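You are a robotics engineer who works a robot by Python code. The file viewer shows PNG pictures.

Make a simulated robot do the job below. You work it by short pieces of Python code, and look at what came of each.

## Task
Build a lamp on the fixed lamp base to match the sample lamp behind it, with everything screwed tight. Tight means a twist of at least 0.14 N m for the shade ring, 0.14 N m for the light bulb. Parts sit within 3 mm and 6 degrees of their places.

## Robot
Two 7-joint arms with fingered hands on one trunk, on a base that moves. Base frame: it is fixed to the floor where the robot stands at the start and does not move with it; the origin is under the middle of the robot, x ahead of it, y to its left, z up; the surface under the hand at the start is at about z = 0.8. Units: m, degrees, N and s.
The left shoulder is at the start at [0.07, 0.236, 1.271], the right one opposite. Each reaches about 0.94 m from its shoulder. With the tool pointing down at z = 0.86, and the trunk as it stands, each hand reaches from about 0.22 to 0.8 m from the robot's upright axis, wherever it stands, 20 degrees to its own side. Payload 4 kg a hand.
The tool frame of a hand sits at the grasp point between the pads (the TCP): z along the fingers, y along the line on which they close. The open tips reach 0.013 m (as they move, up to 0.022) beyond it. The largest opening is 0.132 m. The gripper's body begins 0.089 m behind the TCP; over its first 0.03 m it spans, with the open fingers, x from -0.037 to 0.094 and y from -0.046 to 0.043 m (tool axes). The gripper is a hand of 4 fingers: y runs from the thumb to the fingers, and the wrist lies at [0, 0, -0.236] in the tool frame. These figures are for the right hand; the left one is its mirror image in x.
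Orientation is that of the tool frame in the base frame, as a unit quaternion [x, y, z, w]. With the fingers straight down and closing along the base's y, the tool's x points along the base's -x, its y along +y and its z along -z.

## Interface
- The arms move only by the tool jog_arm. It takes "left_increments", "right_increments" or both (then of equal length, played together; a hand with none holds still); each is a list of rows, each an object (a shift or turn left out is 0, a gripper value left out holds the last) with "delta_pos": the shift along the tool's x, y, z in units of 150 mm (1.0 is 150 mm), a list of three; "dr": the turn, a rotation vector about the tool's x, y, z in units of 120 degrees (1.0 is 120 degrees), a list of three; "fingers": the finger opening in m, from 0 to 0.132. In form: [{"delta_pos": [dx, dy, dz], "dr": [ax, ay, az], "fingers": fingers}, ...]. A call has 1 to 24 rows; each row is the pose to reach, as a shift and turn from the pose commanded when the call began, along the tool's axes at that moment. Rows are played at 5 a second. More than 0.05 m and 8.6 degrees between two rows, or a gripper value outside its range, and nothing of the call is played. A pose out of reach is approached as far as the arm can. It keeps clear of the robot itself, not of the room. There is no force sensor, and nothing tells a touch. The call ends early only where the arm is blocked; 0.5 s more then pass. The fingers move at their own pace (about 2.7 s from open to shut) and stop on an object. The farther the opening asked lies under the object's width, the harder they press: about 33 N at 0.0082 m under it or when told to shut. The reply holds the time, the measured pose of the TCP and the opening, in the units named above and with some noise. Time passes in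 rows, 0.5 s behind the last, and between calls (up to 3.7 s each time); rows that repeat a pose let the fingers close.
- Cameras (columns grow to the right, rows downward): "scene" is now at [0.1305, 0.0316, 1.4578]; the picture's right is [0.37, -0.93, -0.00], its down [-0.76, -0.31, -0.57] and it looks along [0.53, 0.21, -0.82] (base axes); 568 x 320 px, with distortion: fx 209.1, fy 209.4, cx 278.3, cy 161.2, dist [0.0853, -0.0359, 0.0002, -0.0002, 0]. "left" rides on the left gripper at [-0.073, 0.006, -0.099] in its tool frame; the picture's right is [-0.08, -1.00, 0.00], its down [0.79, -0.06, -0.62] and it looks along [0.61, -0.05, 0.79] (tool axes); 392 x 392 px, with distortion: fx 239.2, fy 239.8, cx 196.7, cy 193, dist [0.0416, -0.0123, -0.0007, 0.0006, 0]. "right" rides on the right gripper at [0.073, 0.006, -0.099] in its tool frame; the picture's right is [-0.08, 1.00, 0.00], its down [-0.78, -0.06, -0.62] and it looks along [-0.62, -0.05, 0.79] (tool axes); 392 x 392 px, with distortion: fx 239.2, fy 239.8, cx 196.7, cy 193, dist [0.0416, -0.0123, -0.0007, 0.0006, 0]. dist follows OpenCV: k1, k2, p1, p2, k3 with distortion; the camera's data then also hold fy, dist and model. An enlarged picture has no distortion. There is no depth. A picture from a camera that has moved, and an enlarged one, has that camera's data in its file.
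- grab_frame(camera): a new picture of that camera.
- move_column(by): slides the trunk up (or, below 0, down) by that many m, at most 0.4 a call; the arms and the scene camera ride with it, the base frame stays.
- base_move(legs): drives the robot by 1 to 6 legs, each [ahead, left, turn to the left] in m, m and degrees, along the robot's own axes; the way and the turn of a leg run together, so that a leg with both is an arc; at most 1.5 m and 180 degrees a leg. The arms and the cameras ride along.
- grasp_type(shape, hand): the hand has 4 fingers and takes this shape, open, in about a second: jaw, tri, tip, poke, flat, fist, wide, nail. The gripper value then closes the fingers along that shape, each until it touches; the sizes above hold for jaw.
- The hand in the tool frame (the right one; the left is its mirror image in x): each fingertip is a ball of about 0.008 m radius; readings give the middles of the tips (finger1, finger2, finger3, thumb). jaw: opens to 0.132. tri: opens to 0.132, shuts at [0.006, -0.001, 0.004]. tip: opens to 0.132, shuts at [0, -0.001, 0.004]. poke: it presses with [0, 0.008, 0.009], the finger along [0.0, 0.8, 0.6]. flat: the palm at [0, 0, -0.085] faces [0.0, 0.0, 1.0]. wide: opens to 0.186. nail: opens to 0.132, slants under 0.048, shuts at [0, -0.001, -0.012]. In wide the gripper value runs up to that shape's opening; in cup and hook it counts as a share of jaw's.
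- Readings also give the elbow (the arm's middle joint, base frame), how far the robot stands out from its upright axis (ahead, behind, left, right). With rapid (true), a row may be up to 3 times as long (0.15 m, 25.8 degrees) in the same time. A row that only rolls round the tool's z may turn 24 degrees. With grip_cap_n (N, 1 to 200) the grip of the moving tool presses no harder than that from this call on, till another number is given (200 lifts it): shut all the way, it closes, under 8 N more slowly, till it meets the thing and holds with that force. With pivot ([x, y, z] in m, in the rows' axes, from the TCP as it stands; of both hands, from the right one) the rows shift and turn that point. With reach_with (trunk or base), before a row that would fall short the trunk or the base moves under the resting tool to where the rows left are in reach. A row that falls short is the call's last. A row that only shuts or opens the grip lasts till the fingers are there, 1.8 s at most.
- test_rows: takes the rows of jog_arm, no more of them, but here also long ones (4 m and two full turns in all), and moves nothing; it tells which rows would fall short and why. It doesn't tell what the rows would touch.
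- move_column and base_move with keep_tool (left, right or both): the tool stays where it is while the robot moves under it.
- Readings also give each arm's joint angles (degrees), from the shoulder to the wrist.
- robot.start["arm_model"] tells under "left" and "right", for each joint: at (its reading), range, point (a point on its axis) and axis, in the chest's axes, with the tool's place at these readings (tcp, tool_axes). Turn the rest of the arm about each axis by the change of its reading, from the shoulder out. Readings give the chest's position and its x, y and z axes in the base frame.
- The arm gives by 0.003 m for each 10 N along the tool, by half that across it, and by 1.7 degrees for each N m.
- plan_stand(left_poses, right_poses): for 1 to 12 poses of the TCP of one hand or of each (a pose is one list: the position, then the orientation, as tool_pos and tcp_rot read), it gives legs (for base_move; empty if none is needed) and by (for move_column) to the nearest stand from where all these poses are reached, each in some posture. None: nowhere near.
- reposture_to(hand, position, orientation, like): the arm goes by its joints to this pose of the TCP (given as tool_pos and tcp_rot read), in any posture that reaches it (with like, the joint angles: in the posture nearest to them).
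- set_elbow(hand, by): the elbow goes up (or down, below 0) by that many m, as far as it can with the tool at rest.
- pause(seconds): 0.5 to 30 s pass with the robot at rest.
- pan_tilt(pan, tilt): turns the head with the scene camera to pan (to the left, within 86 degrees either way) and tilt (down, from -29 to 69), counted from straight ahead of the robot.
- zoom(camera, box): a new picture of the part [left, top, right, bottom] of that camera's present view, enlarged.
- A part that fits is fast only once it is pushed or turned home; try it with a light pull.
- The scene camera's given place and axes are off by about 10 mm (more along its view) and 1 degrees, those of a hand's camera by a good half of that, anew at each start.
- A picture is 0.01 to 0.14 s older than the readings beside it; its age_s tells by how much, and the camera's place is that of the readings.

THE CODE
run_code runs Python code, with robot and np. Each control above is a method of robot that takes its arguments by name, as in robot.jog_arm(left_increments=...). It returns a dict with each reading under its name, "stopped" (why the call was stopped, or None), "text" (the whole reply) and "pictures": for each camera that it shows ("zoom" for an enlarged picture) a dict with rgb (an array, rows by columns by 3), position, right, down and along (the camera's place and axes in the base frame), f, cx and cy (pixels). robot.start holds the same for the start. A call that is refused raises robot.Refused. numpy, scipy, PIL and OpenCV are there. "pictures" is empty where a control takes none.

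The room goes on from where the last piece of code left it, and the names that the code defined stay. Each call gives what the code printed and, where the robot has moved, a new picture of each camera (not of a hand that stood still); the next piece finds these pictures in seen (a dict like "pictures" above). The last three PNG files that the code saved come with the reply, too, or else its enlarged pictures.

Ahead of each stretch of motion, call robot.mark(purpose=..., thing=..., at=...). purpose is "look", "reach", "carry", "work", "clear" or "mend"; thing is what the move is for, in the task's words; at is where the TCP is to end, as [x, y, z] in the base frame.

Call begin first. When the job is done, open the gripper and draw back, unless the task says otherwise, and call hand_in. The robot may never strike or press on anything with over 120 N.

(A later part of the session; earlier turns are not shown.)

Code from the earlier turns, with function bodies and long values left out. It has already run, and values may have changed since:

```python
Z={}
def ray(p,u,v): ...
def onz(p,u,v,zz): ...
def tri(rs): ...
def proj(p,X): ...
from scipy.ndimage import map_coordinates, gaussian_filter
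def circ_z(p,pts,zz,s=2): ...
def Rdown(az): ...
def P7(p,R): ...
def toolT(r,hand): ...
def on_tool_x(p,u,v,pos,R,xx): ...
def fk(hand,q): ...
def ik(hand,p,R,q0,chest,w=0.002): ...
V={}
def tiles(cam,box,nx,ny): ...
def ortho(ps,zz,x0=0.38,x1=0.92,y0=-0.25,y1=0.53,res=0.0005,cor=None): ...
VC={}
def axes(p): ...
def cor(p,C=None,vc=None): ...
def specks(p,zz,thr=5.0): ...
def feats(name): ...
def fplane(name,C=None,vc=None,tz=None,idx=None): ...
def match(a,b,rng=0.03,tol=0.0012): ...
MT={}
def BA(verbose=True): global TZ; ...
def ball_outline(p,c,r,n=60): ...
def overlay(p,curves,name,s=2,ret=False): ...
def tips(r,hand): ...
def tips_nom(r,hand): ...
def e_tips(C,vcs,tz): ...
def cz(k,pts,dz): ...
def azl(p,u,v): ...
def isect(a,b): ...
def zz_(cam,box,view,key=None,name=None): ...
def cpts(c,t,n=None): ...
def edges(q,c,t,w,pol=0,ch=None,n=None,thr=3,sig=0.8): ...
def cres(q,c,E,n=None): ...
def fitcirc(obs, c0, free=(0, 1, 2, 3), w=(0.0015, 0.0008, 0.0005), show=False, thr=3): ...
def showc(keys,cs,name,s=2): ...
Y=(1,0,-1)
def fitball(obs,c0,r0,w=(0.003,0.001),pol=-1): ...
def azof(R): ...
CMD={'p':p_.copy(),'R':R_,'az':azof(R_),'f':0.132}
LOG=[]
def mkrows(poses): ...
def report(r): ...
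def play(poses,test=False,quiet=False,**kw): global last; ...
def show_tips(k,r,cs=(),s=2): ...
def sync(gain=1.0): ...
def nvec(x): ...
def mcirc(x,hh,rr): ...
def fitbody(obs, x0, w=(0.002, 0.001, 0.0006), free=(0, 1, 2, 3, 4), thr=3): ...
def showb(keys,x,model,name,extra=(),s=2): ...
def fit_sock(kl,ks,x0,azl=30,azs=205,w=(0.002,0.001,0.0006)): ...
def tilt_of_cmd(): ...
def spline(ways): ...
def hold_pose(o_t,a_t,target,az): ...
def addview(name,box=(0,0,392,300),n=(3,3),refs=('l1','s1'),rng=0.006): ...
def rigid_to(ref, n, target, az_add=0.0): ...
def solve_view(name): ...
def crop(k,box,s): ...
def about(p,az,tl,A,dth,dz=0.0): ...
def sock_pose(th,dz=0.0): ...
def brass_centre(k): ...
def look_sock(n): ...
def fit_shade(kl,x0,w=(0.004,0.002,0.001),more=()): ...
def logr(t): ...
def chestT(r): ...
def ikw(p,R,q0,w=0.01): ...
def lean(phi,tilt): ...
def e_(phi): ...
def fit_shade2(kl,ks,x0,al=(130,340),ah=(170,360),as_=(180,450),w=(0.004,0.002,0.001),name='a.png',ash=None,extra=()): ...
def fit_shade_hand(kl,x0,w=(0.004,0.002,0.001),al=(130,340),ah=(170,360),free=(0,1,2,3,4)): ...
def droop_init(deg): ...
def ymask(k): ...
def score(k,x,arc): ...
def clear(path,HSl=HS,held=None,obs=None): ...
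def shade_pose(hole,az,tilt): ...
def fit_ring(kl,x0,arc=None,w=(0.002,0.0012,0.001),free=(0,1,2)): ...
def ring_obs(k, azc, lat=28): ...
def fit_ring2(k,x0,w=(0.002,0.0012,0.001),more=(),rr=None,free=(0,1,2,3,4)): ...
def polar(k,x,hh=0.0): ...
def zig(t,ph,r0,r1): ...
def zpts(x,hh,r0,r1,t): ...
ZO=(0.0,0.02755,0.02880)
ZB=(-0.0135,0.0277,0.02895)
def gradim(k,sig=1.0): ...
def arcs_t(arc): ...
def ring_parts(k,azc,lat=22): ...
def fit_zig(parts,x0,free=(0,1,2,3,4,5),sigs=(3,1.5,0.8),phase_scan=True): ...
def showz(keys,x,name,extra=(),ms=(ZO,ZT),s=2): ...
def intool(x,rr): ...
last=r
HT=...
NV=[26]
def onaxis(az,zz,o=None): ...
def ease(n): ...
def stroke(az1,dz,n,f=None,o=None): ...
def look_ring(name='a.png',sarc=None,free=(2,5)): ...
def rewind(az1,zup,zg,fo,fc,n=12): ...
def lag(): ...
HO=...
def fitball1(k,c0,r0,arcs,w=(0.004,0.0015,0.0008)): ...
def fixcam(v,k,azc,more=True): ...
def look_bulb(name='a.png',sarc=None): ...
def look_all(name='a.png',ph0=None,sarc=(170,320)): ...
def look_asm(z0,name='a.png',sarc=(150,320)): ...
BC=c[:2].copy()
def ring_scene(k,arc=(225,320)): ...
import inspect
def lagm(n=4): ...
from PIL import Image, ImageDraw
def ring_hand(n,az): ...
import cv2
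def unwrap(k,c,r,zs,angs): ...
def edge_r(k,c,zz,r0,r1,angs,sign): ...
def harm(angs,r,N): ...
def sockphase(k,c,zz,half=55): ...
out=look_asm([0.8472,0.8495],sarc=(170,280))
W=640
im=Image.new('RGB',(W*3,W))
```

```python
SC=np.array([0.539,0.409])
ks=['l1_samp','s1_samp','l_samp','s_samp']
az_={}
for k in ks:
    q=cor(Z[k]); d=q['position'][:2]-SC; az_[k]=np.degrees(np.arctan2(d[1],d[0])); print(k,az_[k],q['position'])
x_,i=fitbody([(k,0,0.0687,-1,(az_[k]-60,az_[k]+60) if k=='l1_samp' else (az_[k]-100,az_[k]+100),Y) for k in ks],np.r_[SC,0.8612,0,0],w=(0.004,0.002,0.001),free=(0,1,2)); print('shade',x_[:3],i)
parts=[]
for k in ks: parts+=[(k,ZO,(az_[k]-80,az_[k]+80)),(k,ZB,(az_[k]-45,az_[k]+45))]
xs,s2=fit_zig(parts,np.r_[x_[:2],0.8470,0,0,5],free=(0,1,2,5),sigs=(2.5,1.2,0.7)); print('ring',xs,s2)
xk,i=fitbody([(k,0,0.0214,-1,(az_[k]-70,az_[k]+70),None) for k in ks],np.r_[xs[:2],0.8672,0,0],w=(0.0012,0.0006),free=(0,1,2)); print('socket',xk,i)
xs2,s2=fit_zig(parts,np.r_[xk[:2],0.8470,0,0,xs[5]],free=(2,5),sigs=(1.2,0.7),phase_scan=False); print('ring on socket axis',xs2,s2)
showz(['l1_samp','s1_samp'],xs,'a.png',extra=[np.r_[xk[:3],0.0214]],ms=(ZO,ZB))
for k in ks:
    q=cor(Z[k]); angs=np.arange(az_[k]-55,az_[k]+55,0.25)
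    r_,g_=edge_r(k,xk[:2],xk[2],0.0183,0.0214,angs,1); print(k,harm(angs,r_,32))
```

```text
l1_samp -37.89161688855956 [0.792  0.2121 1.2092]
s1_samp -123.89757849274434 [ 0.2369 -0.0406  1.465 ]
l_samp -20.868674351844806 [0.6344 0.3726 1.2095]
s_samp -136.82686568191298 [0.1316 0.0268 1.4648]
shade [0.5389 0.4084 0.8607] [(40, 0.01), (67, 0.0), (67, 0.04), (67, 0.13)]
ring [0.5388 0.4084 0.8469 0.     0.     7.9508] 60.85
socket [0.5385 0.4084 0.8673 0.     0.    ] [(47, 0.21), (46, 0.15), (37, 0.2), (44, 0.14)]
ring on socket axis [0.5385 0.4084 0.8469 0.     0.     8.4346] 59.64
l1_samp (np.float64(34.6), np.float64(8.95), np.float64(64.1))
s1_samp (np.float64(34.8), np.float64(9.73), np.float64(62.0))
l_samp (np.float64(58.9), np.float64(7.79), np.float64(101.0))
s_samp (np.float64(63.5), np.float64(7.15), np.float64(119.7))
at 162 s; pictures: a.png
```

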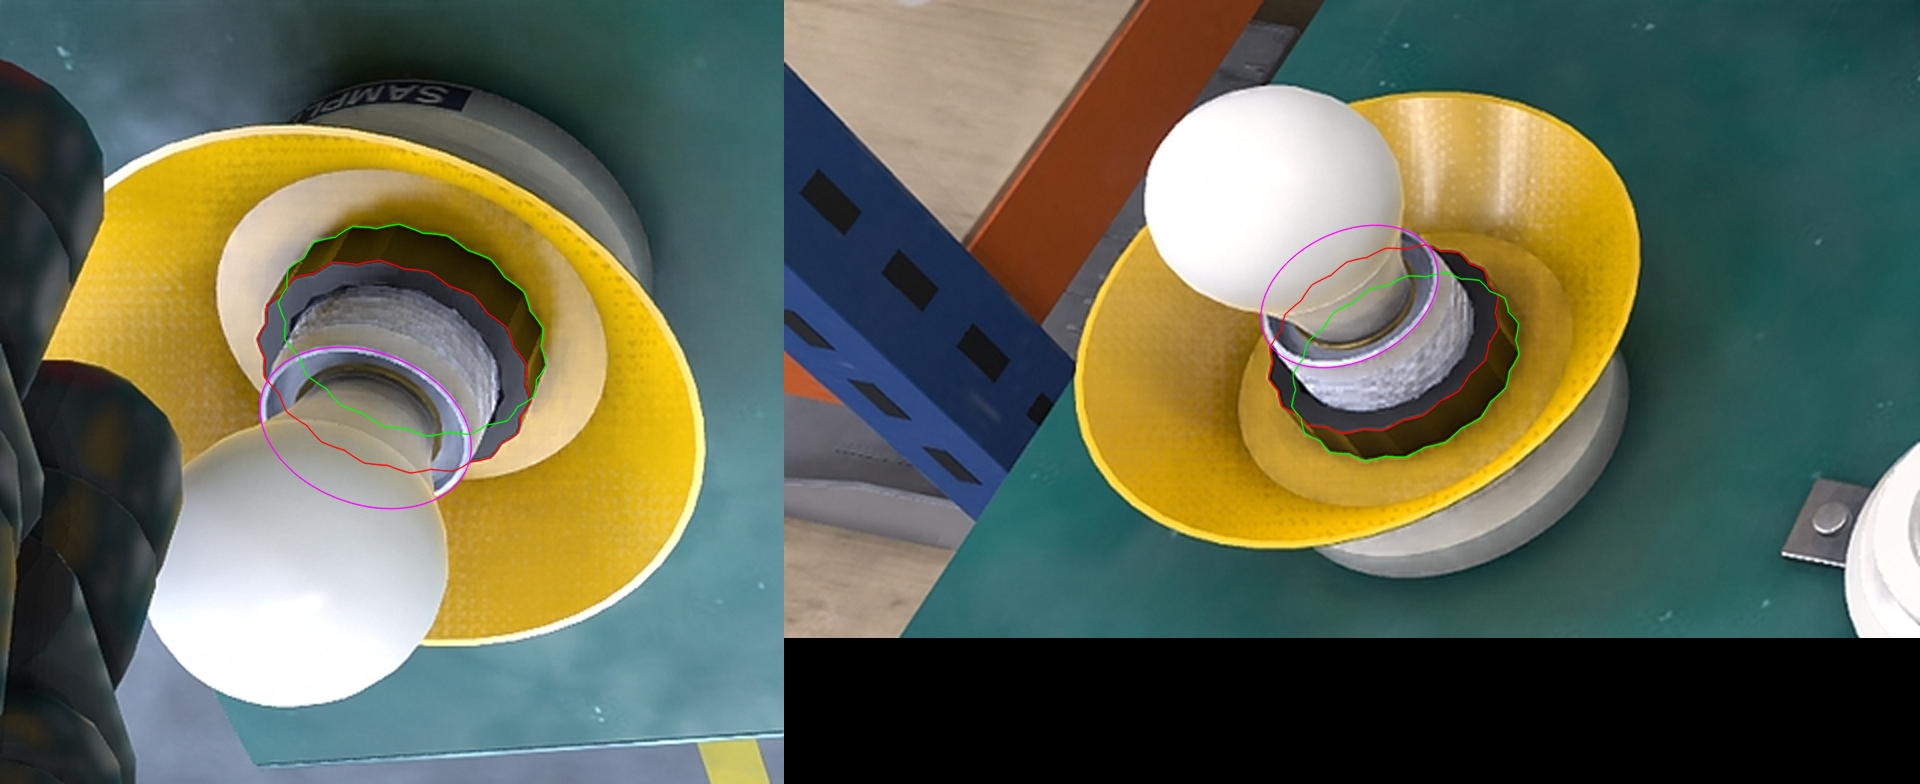

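```python
for n,az in [(4,130),(5,130),(6,130),(7,160),(8,155),(9,155)]:
    kl='l%d_sock'%n; ks_='s%d_sock'%n
    best=None
    for z0_ in (0.867,0.871,0.875,0.880,0.884):
        try:
            x,i=fitbody([(kl,0,0.0214,-1,None,None),(ks_,0,0.0214,-1,None,None)],np.r_[BC,z0_,0,0],w=(0.003,0.002,0.0012,0.0006))
        except Exception as e: continue
        sc=sum(a[0] for a in i if a)/(1+5*np.mean([a[1] for a in i if a]))
        if best is None or sc>best[0]: best=(sc,x,i)
    sc,x,i=best
    q=cor(Z[kl]); d=q['position'][:2]-BC; azc=np.degrees(np.arctan2(d[1],d[0]))
    angs=np.arange(azc-55,azc+55,0.25); r_,g_=edge_r(kl,x[:2],x[2],0.0183,0.0214,angs,1)
    angs2=np.arange(azc+125,azc+235,0.25); r2,g_=edge_r(kl,x[:2],x[2],0.0205,0.0225,angs2,-1)
    print(n,az,'top',np.round((x[:2]-BC)*1000,1),round(x[2],4),'tilt',np.round(np.degrees(x[3:]),1),i,harm(angs,r_,32),harm(angs2,r2,32))
for k in ('l1_base','l_base','s1_base'):
    q=cor(Z[k]); g=np.arange(-0.075,0.075,0.0002); Xg,Yg=np.meshgrid(g,g)
    P=np.c_[BC[0]+Xg.ravel(),BC[1]-Yg.ravel(),np.full(Xg.size,0.8295)]
    uv=proj(q,P); img=Z[k]['rgb'].astype(float)
    o=np.stack([map_coordinates(img[...,ch],uv.T[::-1],order=1,mode='constant').reshape(Xg.shape) for ch in range(3)],-1)
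    m=(o[...,0]-o[...,2]>50)&(np.hypot(Xg,Yg)<0.02)
    pts=np.c_[Xg[m],-Yg[m]]; rect=cv2.minAreaRect((pts*1000).astype(np.float32)); w_,v_=np.linalg.eigh(np.cov(pts.T))
    print(k,rect,np.degrees(np.arctan2(v_[1,1],v_[0,1]))%180)
    if k=='l1_base': Image.fromarray(o.astype(np.uint8)).save('a.png')
Image.fromarray(cv2.resize(Z['s1_base']['rgb'],None,fx=3,fy=3,interpolation=cv2.INTER_CUBIC)).save('b.png')
```

```text
4 130 top [ 0.8 -2.8] 0.8722 tilt [3.2 1.1] [(77, 0.09), (119, 0.01)] (np.float64(457.7), np.float64(10.56), np.float64(996.8)) (np.float64(30.9), np.float64(5.46), np.float64(237.3))
5 130 top [0.7 0.3] 0.8769 tilt [ 1.5 -0. ] [(106, 0.08), (119, 0.11)] (np.float64(31.9), np.float64(0.96), np.float64(39.6)) (np.float64(35.2), np.float64(10.79), np.float64(36.8))
6 130 top [-2.6 -1.1] 0.8728 tilt [-2.4 -0.3] [(98, 0.08), (103, 0.1)] (np.float64(26.5), np.float64(11.18), np.float64(43.1)) (np.float64(23.0), np.float64(0.45), np.float64(22.3))
7 160 top [-3.   0.5] 0.87 tilt [-3.7  0.2] [(107, 0.04), (85, 0.1)] (np.float64(43.5), np.float64(3.29), np.float64(39.9)) (np.float64(30.3), np.float64(3.39), np.float64(23.7))
8 155 top [-0.1 -0. ] 0.8671 tilt [ 0.2 -0.1] [(104, 0.04), (92, 0.1)] (np.float64(34.9), np.float64(2.53), np.float64(61.2)) (np.float64(35.3), np.float64(2.89), np.float64(37.1))
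9 155 top [-0.1  0.1] 0.8672 tilt [0.1 0.1] [(101, 0.06), (91, 0.11)] (np.float64(45.5), np.float64(2.83), np.float64(88.4)) (np.float64(38.0), np.float64(3.13), np.float64(43.0))
l1_base ((1.6000003814697266, -0.09999942779541016), (19.400001525878906, 8.399999618530273), 90.0) 91.03736150336564
l_base ((0.39999961853027344, 0.899998664855957), (6.399998664855957, 20.599994659423828), 0.0) 89.09538723586837
s1_base ((-1.5, -1.3000011444091797), (7.799999237060547, 21.399995803833008), 0.0) 88.17176207701436
at 162 s; pictures: a.png, b.png
```

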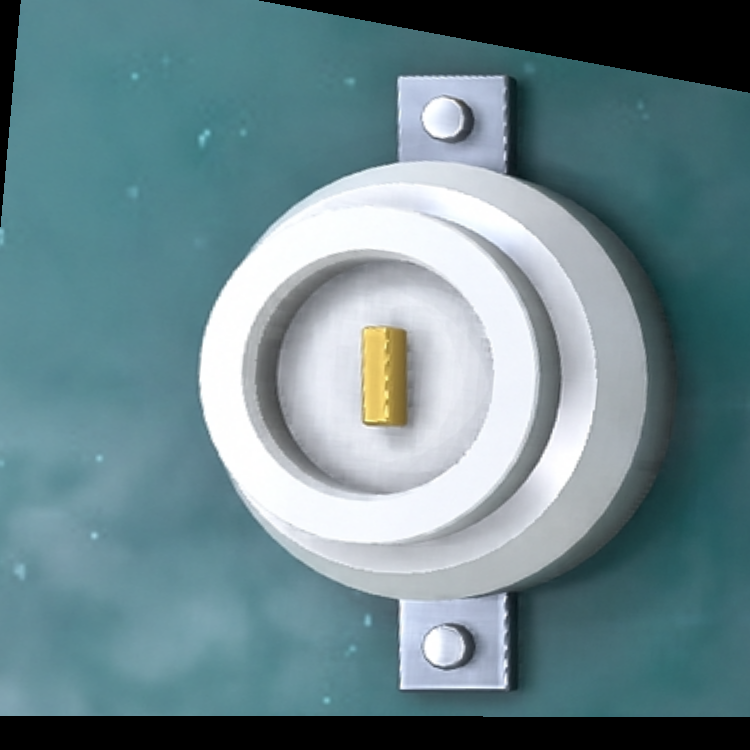

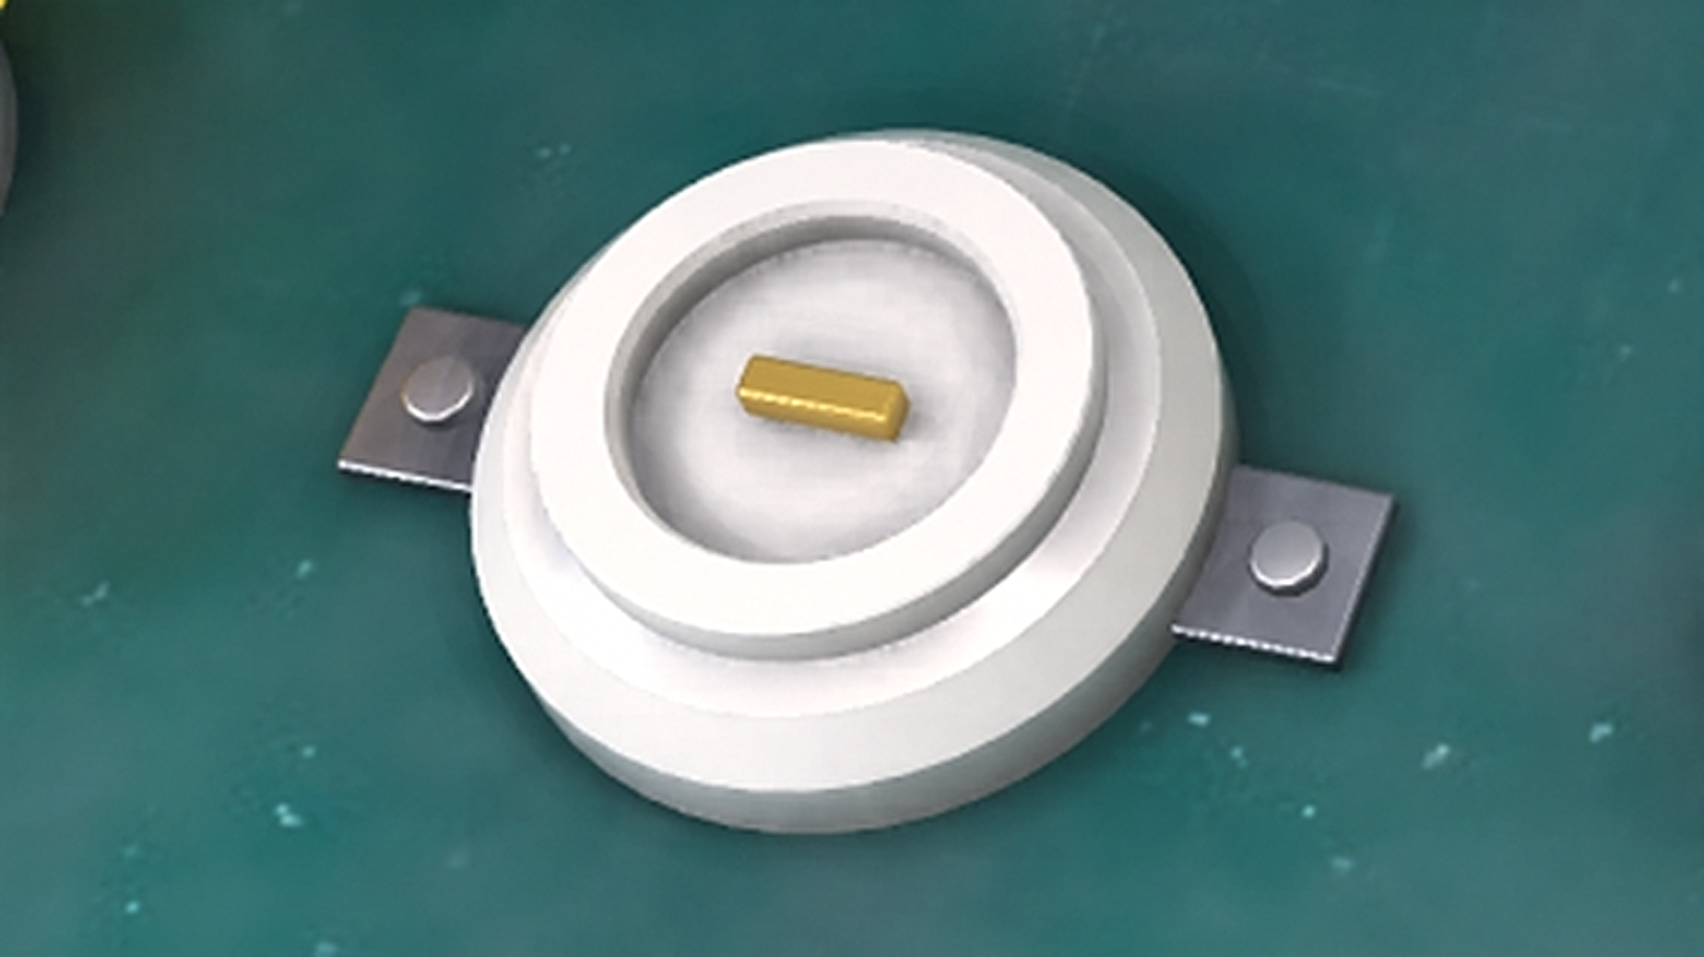

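```python
np.set_printoptions(precision=4,suppress=True,linewidth=150)
print(np.array(HT,dtype=object) if not isinstance(HT,np.ndarray) else HT)
print(np.array(HO,dtype=object) if not isinstance(HO,np.ndarray) else HO)
p=zz_('scene',[160,110,260,215],'s1',None,'a.png')
```

```text
[[(0, -0.037, 0.004) 0.0095]
 [(0, -0.042, -0.022) 0.012]
 [(0, -0.056, -0.052) 0.014]
 [(0, 0.033, 0.005) 0.008]
 [(0, 0.055, -0.05) 0.013]
 [(-0.023, 0.083, 0.003) 0.01]
 [(-0.023, 0.076, -0.02) 0.01]
 [(-0.023, 0.063, -0.05) 0.01]
 [(0.023, 0.083, 0.003) 0.01]
 [(0.023, 0.076, -0.02) 0.01]
 [(0.023, 0.063, -0.05) 0.01]
 [(0, 0, -0.105) 0.052]
 [(0, 0, -0.14) 0.047]
 [(0, 0, -0.18) 0.047]
 [(0, 0, -0.236) 0.06]
 [(-0.078, 0.006, -0.105) 0.025]]
[[(0, -0.045, 0.004) 0.0095]
 [(0, -0.047, -0.022) 0.012]
 [(0, -0.058, -0.052) 0.014]
 [(0, 0.044, 0.005) 0.008]
 [(0, 0.058, -0.05) 0.013]
 [(-0.023, 0.101, -0.01) 0.01]
 [(-0.023, 0.087, -0.03) 0.01]
 [(-0.023, 0.066, -0.055) 0.01]
 [(0.023, 0.101, -0.01) 0.01]
 [(0.023, 0.087, -0.03) 0.01]
 [(0.023, 0.066, -0.055) 0.01]
 [(0, 0, -0.105) 0.052]
 [(0, 0, -0.14) 0.047]
 [(0, 0, -0.18) 0.047]
 [(0, 0, -0.236) 0.06]
 [(-0.078, 0.006, -0.105) 0.025]]
at 162 s; pictures: a.png
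```

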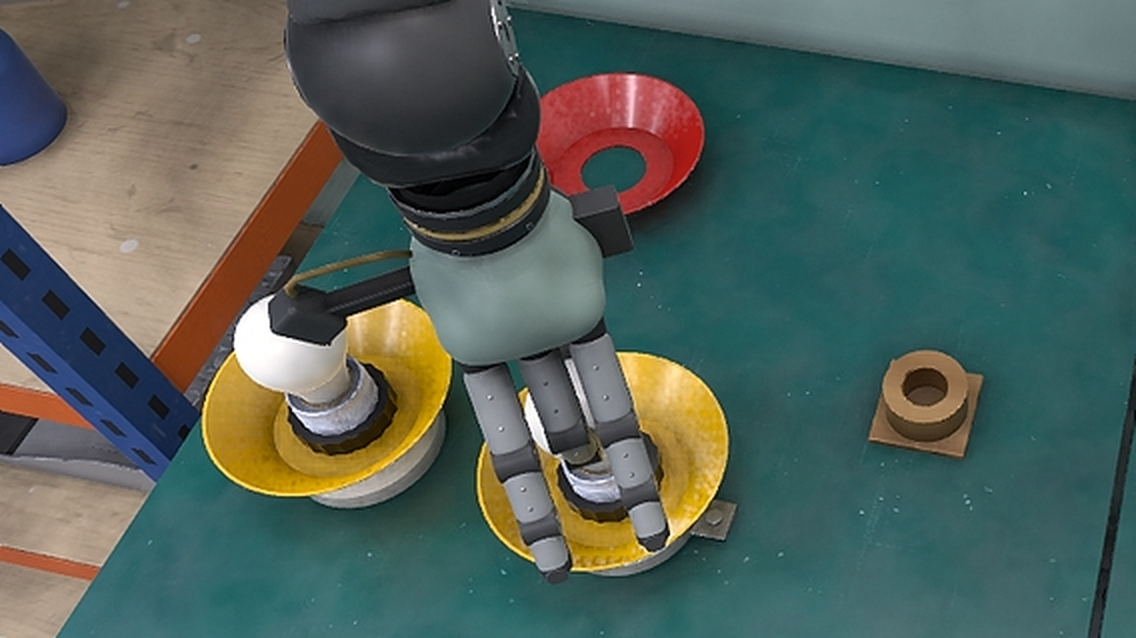

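```python
robot.mark(purpose='work',thing='light bulb',at=[0.5294,0.2380,0.9155])
AX=np.array([0.5308,0.2380])
ps=[(onaxis(212.2,0.9265),212.2,0.058),(onaxis(212.2,0.9225),212.2,0.062),(onaxis(212.2,0.9178),212.2,0.062),(onaxis(212.2,0.9178),212.2,0.036)]
r=play(ps,grip_cap_n=22)
print('lag',lag())
if r['left_finger_gap']>0.046:
    ps=[(onaxis(212.2,0.9158),212.2,0.036)]+[(onaxis(a,0.9155),a,0.036) for a in (206,198,190,182)]
    r=play(ps,grip_cap_n=22)
    print('lag',lag())
    out=look_asm([0.8472],sarc=(170,280))
    ring_hand(NV[0]-1,182)
    print(sockphase('l%d_z'%(NV[0]-1),out[1][:2],out[1][2]))
```

```text
t 164.7 stopped None pos [0.53   0.238  0.9168] err mm [ 0.6  0.9 -1. ] az 212.1 rot err [ 0.06  0.1  -0.1 ] gap 0.0467
  q [79.3, 74.9, -89.9, 128.0, -83.7, -8.6, 4.9] elbow [0.3878, 0.4795, 1.2676] chest [0.1062, -0.0422, 1.2898] 
  tips [[-0.023, 0.0894, -0.0026], [0.0004, 0.031, 0.0051], [0.023, 0.0904, -0.002], [0.0001, -0.0329, 0.0028]]
lag -0.05
t 166.1 stopped None pos [0.5297 0.2377 0.9163] err mm [ 0.5 -0.2  0.8] az 182.92 rot err [-0.16 -0.    0.92] gap 0.0469
  q [78.5, 75.1, -89.2, 127.8, -83.4, -8.7, -24.9] elbow [0.3825, 0.4785, 1.2678] chest [0.1057, -0.0426, 1.2899] 
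  tips [[-0.0233, 0.0767, 0.0025], [0.0004, 0.031, 0.0051], [0.0231, 0.0793, 0.0028], [0.0001, -0.0329, 0.0028]]
lag 0.91
l61 [-0.02  0.23  0.52  0.02 -0.02  0.05] rms 0.51
shade [0.5308 0.2371 0.8612] [-0.0573 -0.2183] [(81, 0.11), (67, 0.07)]
ring [0.531  0.2377 0.847  1.2988] 57.49
socket top [0.5309 0.2377 0.8673] [(42, 0.01), (45, 0.05)]
bulb [0.5308 0.2378 0.909 ] (111, 0.06) over socket 41.7 in tool [-0.0005 -0.0011  0.007 ] true-cmd [ 0.5 -0.7  0.5]
tilt [-0.1832  0.087 ] foot [0.5311 0.2377 0.8238] foot off [-0.1 -0.5]
61 [-0.2  -0.38] 1.28 53.63
(np.float64(97.9), np.float64(19.96), (np.float64(52.6), np.float64(5.1), np.float64(44.7)))
at 166 s; pictures: scene, left, a.png
```

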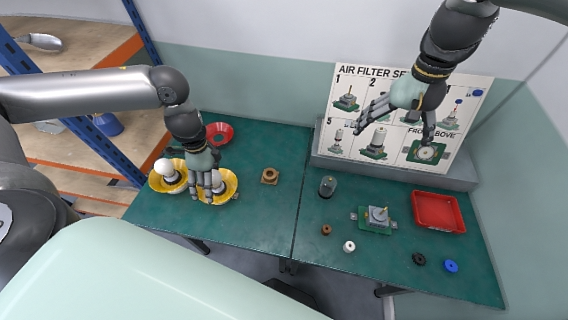

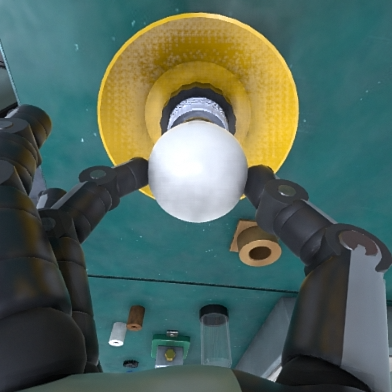

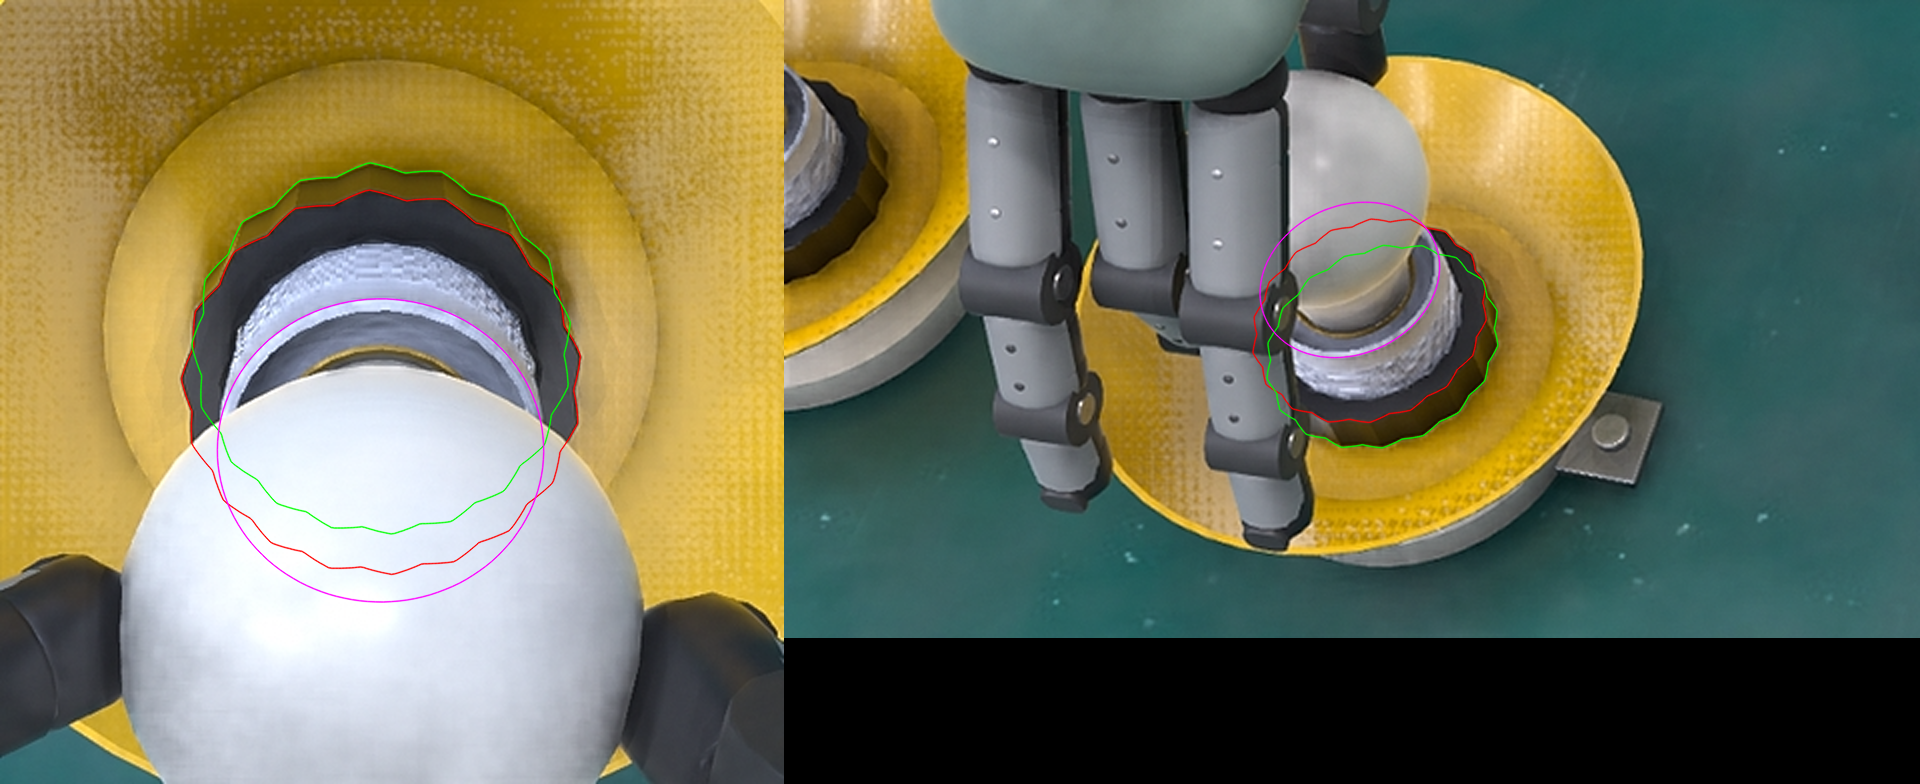

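```python
for c,r in LOG:
    if r.get('left_shape')=='tip': print(r['time'],c['f'],r['left_finger_gap'],np.round(np.array(r['left_fingertips'])[:,1:]*1000).tolist())
p=zz_('left',[0,100,392,392],'l61','tmp',None)
Image.fromarray(cv2.resize(p['rgb'],None,fx=3,fy=3,interpolation=cv2.INTER_CUBIC)).save('a.png')
print(p['rgb'].shape,p['f'],p['cx'],p['cy'])
```

```text
53.1 0.068 0.0681 [[100.0, -10.0], [41.0, 5.0], [100.0, -10.0], [-45.0, 4.0]]
54.8 0.048 0.0515 [[91.0, -2.0], [32.0, 5.0], [92.0, -4.0], [-36.0, 3.0]]
56.1 0.048 0.0512 [[78.0, 4.0], [32.0, 5.0], [84.0, 2.0], [-36.0, 3.0]]
62.7 0.048 0.0512 [[78.0, 4.0], [32.0, 5.0], [84.0, 2.0], [-36.0, 3.0]]
64.2 0.048 0.0512 [[78.0, 4.0], [32.0, 5.0], [84.0, 2.0], [-36.0, 3.0]]
65.2 0.048 0.0512 [[78.0, 4.0], [32.0, 5.0], [84.0, 2.0], [-36.0, 3.0]]
66.7 0.048 0.0512 [[78.0, 4.0], [32.0, 5.0], [84.0, 2.0], [-36.0, 3.0]]
70.4 0.048 0.0517 [[78.0, 4.0], [31.0, 4.0], [84.0, 2.0], [-39.0, 4.0]]
75.4 0.048 0.0514 [[90.0, -3.0], [32.0, 6.0], [90.0, -2.0], [-37.0, 4.0]]
78.8 0.048 0.051 [[77.0, 5.0], [32.0, 6.0], [78.0, 4.0], [-37.0, 5.0]]
84.0 0.048 0.0512 [[89.0, -1.0], [32.0, 6.0], [93.0, -4.0], [-37.0, 5.0]]
87.5 0.048 0.0511 [[78.0, 2.0], [32.0, 6.0], [78.0, 4.0], [-35.0, 5.0]]
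91.9 0.048 0.0519 [[91.0, -2.0], [32.0, 6.0], [90.0, -2.0], [-36.0, 3.0]]
95.3 0.048 0.0513 [[89.0, -1.0], [32.0, 6.0], [81.0, 3.0], [-36.0, 4.0]]
99.1 0.048 0.0523 [[90.0, -2.0], [33.0, 5.0], [90.0, -2.0], [-36.0, 3.0]]
101.3 0.048 0.0513 [[77.0, 4.0], [32.0, 5.0], [78.0, 2.0], [-36.0, 3.0]]
102.3 0.048 0.0518 [[77.0, 4.0], [32.0, 5.0], [78.0, 2.0], [-37.0, 4.0]]
103.1 0.065 0.056 [[77.0, 4.0], [33.0, 5.0], [78.0, 2.0], [-40.0, 4.0]]
107.1 0.07 0.0706 [[101.0, -10.0], [44.0, 5.0], [103.0, -12.0], [-45.0, 4.0]]
109.0 0.045 0.0507 [[92.0, -4.0], [32.0, 5.0], [90.0, -2.0], [-36.0, 3.0]]
110.1 0.045 0.0507 [[76.0, 4.0], [32.0, 5.0], [77.0, 4.0], [-36.0, 3.0]]
113.9 0.045 0.0509 [[76.0, 4.0], [32.0, 5.0], [77.0, 4.0], [-36.0, 3.0]]
115.9 0.045 0.0509 [[76.0, 4.0], [30.0, 3.0], [77.0, 4.0], [-36.0, 3.0]]
120.3 0.045 0.0498 [[76.0, 4.0], [30.0, 4.0], [77.0, 4.0], [-35.0, 3.0]]
122.2 0.045 0.0419 [[78.0, 3.0], [24.0, 4.0], [77.0, 3.0], [-32.0, 3.0]]
123.5 0.045 0.0418 [[98.0, -8.0], [27.0, 5.0], [97.0, -8.0], [-32.0, 3.0]]
125.2 0.045 0.0413 [[98.0, -8.0], [27.0, 5.0], [97.0, -8.0], [-32.0, 3.0]]
132.3 0.036 0.0468 [[98.0, -8.0], [29.0, 6.0], [97.0, -8.0], [-34.0, 3.0]]
133.3 0.036 0.0465 [[92.0, -4.0], [28.0, 5.0], [93.0, -5.0], [-34.0, 3.0]]
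138.2 0.036 0.047 [[92.0, -4.0], [31.0, 4.0], [93.0, -5.0], [-34.0, 3.0]]
143.7 0.036 0.0465 [[98.0, -8.0], [31.0, 4.0], [97.0, -8.0], [-34.0, 4.0]]
147.8 0.036 0.0479 [[98.0, -8.0], [30.0, 5.0], [94.0, -6.0], [-34.0, 4.0]]
153.2 0.036 0.047 [[98.0, -8.0], [30.0, 5.0], [98.0, -8.0], [-34.0, 5.0]]
155.5 0.036 0.047 [[92.0, -6.0], [30.0, 5.0], [94.0, -6.0], [-34.0, 5.0]]
156.5 0.036 0.0468 [[92.0, -6.0], [30.0, 5.0], [94.0, -6.0], [-34.0, 5.0]]
157.4 0.036 0.0468 [[92.0, -6.0], [30.0, 5.0], [94.0, -6.0], [-34.0, 5.0]]
158.1 0.036 0.0478 [[92.0, -6.0], [31.0, 4.0], [94.0, -5.0], [-34.0, 2.0]]
158.9 0.036 0.0458 [[95.0, -6.0], [30.0, 5.0], [94.0, -4.0], [-33.0, 3.0]]
159.6 0.036 0.045 [[93.0, -5.0], [29.0, 6.0], [94.0, -5.0], [-33.0, 3.0]]
160.7 0.036 0.0473 [[93.0, -5.0], [30.0, 4.0], [94.0, -5.0], [-33.0, 3.0]]
161.6 0.036 0.0435 [[93.0, -5.0], [27.0, 5.0], [94.0, -5.0], [-32.0, 2.0]]
164.7 0.036 0.0467 [[89.0, -3.0], [31.0, 5.0], [90.0, -2.0], [-33.0, 3.0]]
166.1 0.036 0.0469 [[77.0, 2.0], [31.0, 5.0], [79.0, 3.0], [-33.0, 3.0]]
(392, 392, 3) 244.6 196.9 191.2
at 166 s; pictures: a.png
```

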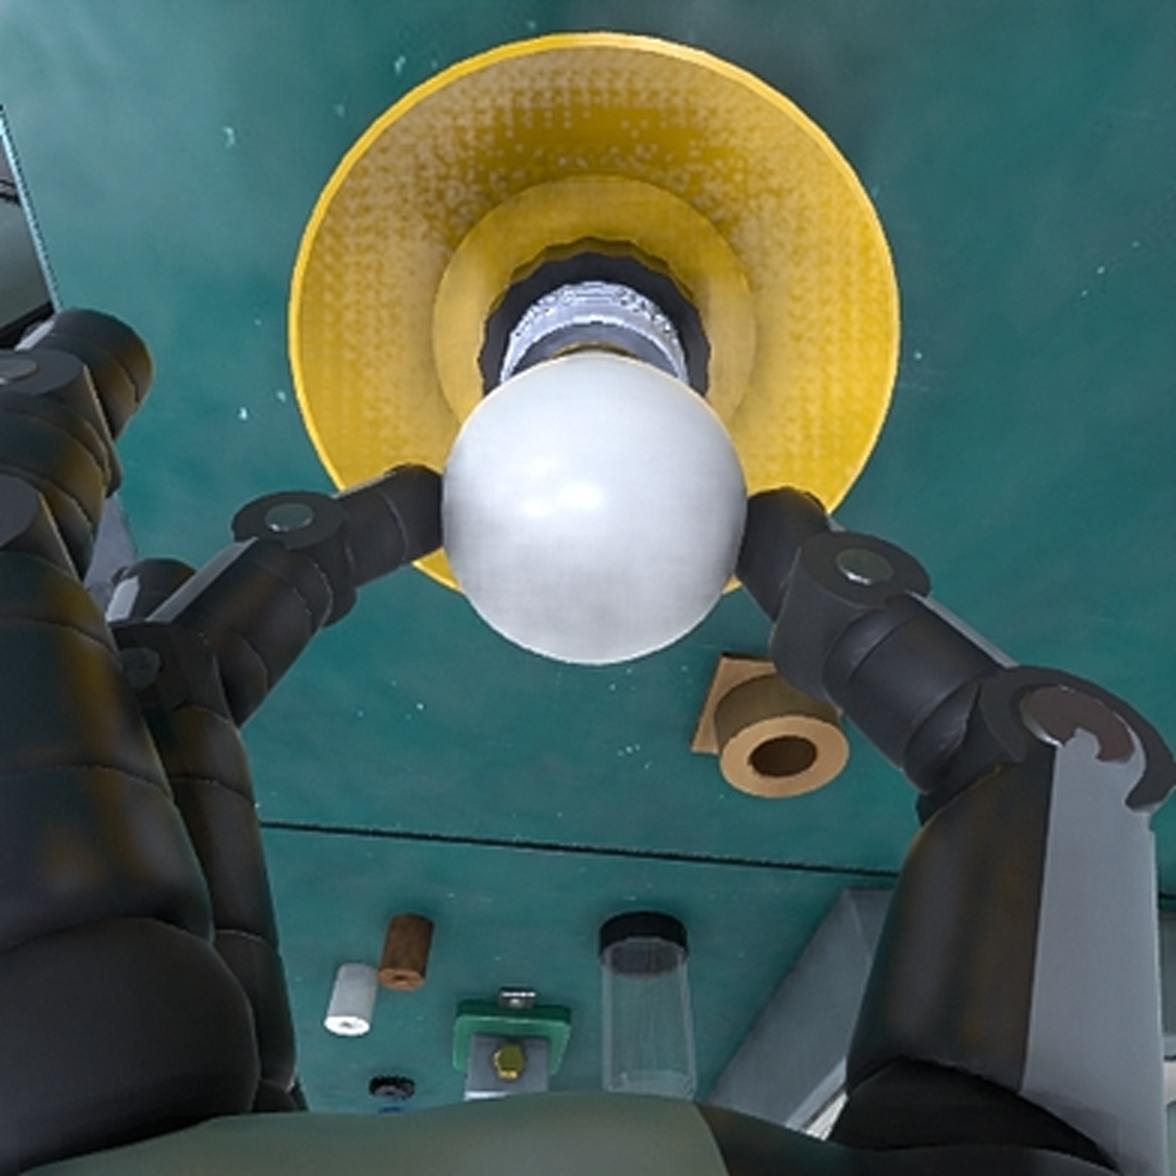

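```python
pos,Rt=toolT(last,'left')
def bp(u,v,xpl):
    d=np.array(p['along'])+(u/3-p['cx'])/p['f']*np.array(p['right'])+(v/3-p['cy'])/p['f']*np.array(p['down'])
    d=Rt.inv().apply(d); o=np.array([-0.073,0.006,-0.099]); t=(xpl-o[0])/d[0]; return np.round((o+t*d)*1000,1)
print('thumb pins',bp(865,567,-0.011),bp(1075,720,-0.013),'inner edges',bp(778,640,0),bp(830,700,0),bp(910,785,0),bp(920,830,0),bp(850,1090,0),'tip',bp(790,540,0))
print('finger pins',bp(290,516,-0.009),bp(138,665,-0.010),'inner edges',bp(415,560,0),bp(355,600,0),bp(300,660,0),bp(240,725,0),bp(278,950,0))
print('palm edge',bp(600,1095,-0.03),bp(600,1095,-0.02),bp(600,1095,0))
```

```text
thumb pins [-11.  -38.9 -14.1] [-13.  -53.7 -43.6] inner edges [  0.  -27.6 -18.9] [  0.  -32.5 -30.4] [  0.  -39.1 -43.9] [  0.  -38.1 -50.1] [  0.  -22.4 -76.4] tip [  0.  -35.2   7.7]
finger pins [-9.  46.1 -7.7] [-10.   52.4 -40.2] inner edges [ 0.  28.7 -4.9] [  0.   35.6 -15.5] [  0.   39.7 -28.4] [  0.   43.4 -39.9] [  0.   30.  -66.3]
palm edge [-30.    2.2 -86.2] [-20.    1.3 -83.2] [  0.   -0.5 -77.3]
at 166 s; pictures: none, as the robot has not moved
```

```python
robot.mark(purpose='mend',thing='socket',at=[0.5292,0.2378,0.8612])
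AX=np.array([0.5306,0.2379])
A_=188.5
ps=[(onaxis(185.5,0.9165),185.5,0.036),(onaxis(A_,0.9170),A_,0.036),(onaxis(A_,0.9172),A_,0.068)]
for zz in (0.9155,0.909,0.899,0.887,0.875,0.866): ps.append((onaxis(A_,zz),A_,0.068))
ps+=[(onaxis(A_,0.8622),A_,0.060),(onaxis(A_,0.8612),A_,0.050)]
play(ps,test=True)
r=play(ps,grip_cap_n=16)
print('lag',lag())
p=zz_('scene',[182,152,242,212],'s1',None,'b.png')
```

```text
every row is in reach
left fingertips at the last pose, as now bent (base frame): [[0.45, 0.249, 0.857], [0.499, 0.233, 0.855], [0.455, 0.204, 0.857], [0.562, 0.243, 0.857]]
t 170.2 stopped None pos [0.5298 0.2376 0.8606] err mm [ 0.8 -0.1 -0.6] az 188.28 rot err [ 0.15  0.17 -0.22] gap 0.0496
  q [71.3, 72.9, -91.8, 123.1, -76.4, -15.3, -23.2] elbow [0.392, 0.4716, 1.249] chest [0.1061, -0.0422, 1.2898] 
  tips [[-0.0225, 0.1014, -0.0108], [0.0, 0.033, 0.0064], [0.0232, 0.0977, -0.0063], [-0.0003, -0.0349, 0.0037]]
lag -0.26
at 170 s; pictures: scene, left, b.png
```

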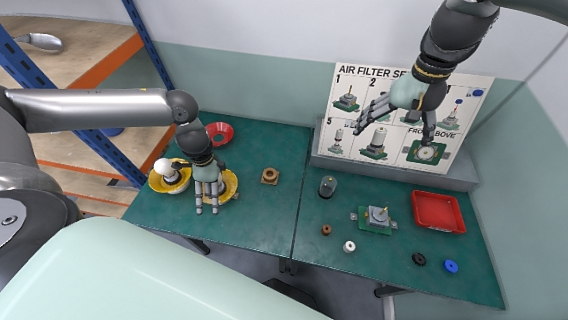

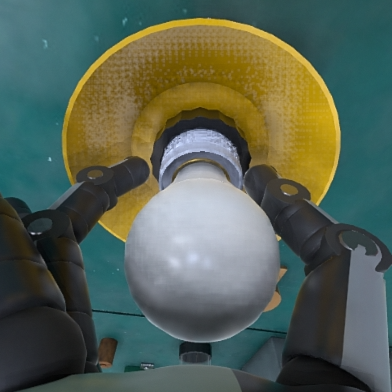

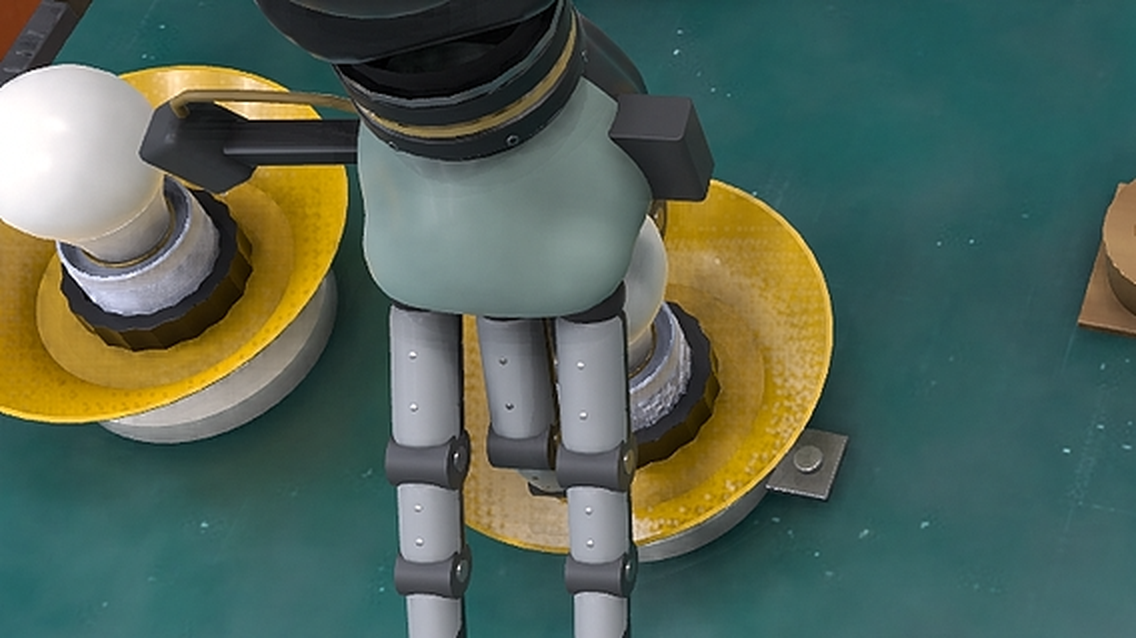

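```python
def look_low(name='a.png',z0=0.8472):
    n=NV[0]; NV[0]+=1; v='l%d'%n; kz=v+'_z'; ks='s%d_z'%n; kl=v+'_bulb'
    pos,R=toolT(last,'left'); azc=azof(R)-90
    VC[v]=np.zeros(6); V[v]=tiles('left',[0,0,392,260],3,2); feats(v)
    for b in ('l1','l4','l0','s1','s0','l20'):
        m=np.array(match(v,b,rng=0.005))
        if len(m)>=8: MT[v,b]=m
    solve_view(v)
    zz_('left',[30,0,370,340],v,kl); zz_('left',[135,90,265,220],v,kz); zz_('scene',[190,164,242,210],'s1',ks)
    tp=pos+cor(Z[kl])['position']-cor(Z[kl],vc=np.zeros(6))['position']
    x_,i=fitbody([(ks,0,0.0687,-1,(230,400),Y),(kl,0,0.0687,-1,(azc-75,azc+75),Y)],np.r_[BC,0.8612,0,0],w=(0.004,0.002,0.001),free=(0,1,2)); print('shade',x_[:3],i)
    parts=[(ks,ZO,(255,340)),(ks,ZB,(250,290)),(kz,ZO,(azc-65,azc+65)),(kz,ZB,(azc-45,azc+45))]
    xs,s2=fit_zig(parts,np.r_[BC,z0,0,0,5],free=(0,1,2,5),sigs=(2.5,1.2,0.7)); print('ring',np.round((xs[:2]-BC)*1000,2),xs[[2,5]],s2)
    xk,i=fitbody([(ks,0,0.0214,-1,(250,320),None),(kz,0,0.0214,-1,(azc-80,azc+80),None)],np.r_[xs[:2],xs[2]+0.0201,0,0],w=(0.0012,0.0006),free=(0,1,2)); print('socket top',xk[:3],i,'in tool',R.inv().apply(xk[:3]-tp),'true-cmd',np.round((tp-CMD['p'])*1000,1))
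    print(sockphase(kz,xk[:2],xk[2]))
    showz([kz,ks],xs,name,extra=[np.r_[xk[:3],0.0214]],ms=(ZO,ZB)); return xs,xk,tp
out=look_low()
```

```text
l62 [0. 0. 0. 0. 0. 0.] rms None
shade [0.5312 0.238  0.8607] [(41, 0.61), (50, 0.07)]
ring [0.27 0.56] [0.8457 4.0502] 52.19
socket top [0.5315 0.2387 0.8663] [(14, 0.11), (53, 0.03)] in tool [-0.0008 -0.0018 -0.0057] true-cmd [ 0.8 -0.1 -0.6]
(np.float64(103.7), np.float64(19.93), (np.float64(38.4), np.float64(8.85), np.float64(32.2)))
at 170 s; pictures: a.png
```

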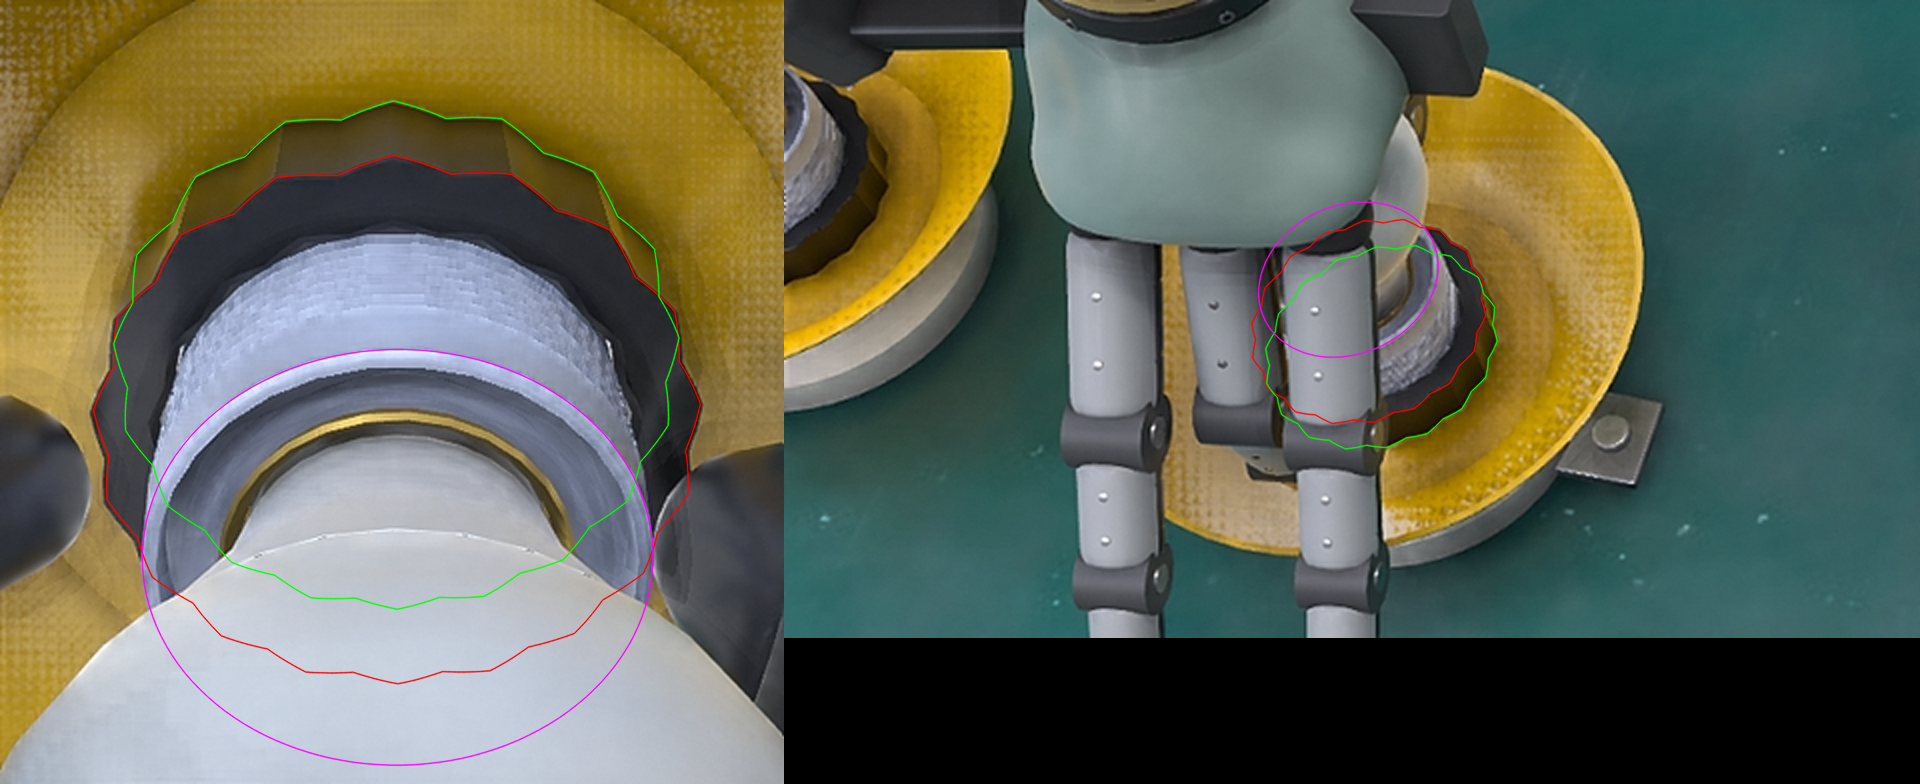

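```python
robot.mark(purpose='mend',thing='socket',at=[0.5300,0.2380,0.8460])
AX=np.array([0.5308,0.2381]); O2=np.array([0,-0.0009,0])
A_=189.3
ps=[(onaxis(188.5,0.8622,O2),188.5,0.044),(onaxis(188.5,0.8622,O2),188.5,0.030),(onaxis(188.5,0.8622,O2),188.5,0.030)]
for zz in (0.860,0.856,0.852,0.8485,0.846,0.846): ps.append((onaxis(A_,zz,O2),A_,0.030))
r=play(ps,grip_cap_n=16)
print('lag',lag())
out=look_low()
```

```text
t 172.5 stopped None pos [0.5295 0.238  0.8575] err mm [-0.4  0.  11.5] az 189.24 rot err [ 0.01 -0.16 -0.06] gap 0.0405
  q [70.5, 72.7, -91.7, 122.1, -75.5, -15.8, -23.3] elbow [0.3911, 0.4731, 1.2443] chest [0.1029, -0.044, 1.2916] 
  tips [[-0.0226, 0.0799, 0.0044], [0.0001, 0.0251, 0.0029], [0.0235, 0.0785, 0.0031], [0.0, -0.0281, 0.0037]]
lag -0.14
l63 [0. 0. 0. 0. 0. 0.] rms None
shade [0.5324 0.2381 0.858 ] [(42, 0.06), (22, 0.12)]
ring [-0.24  0.76] [0.845  4.1217] 49.18
socket top [0.5308 0.239  0.8661] [(8, 0.27), (54, 0.04)] in tool [-0.0008 -0.0015 -0.0086] true-cmd [-0.4  0.  11.5]
(np.float64(104.6), np.float64(19.91), (np.float64(37.5), np.float64(8.33), np.float64(32.2)))
at 173 s; pictures: scene, left, a.png
```

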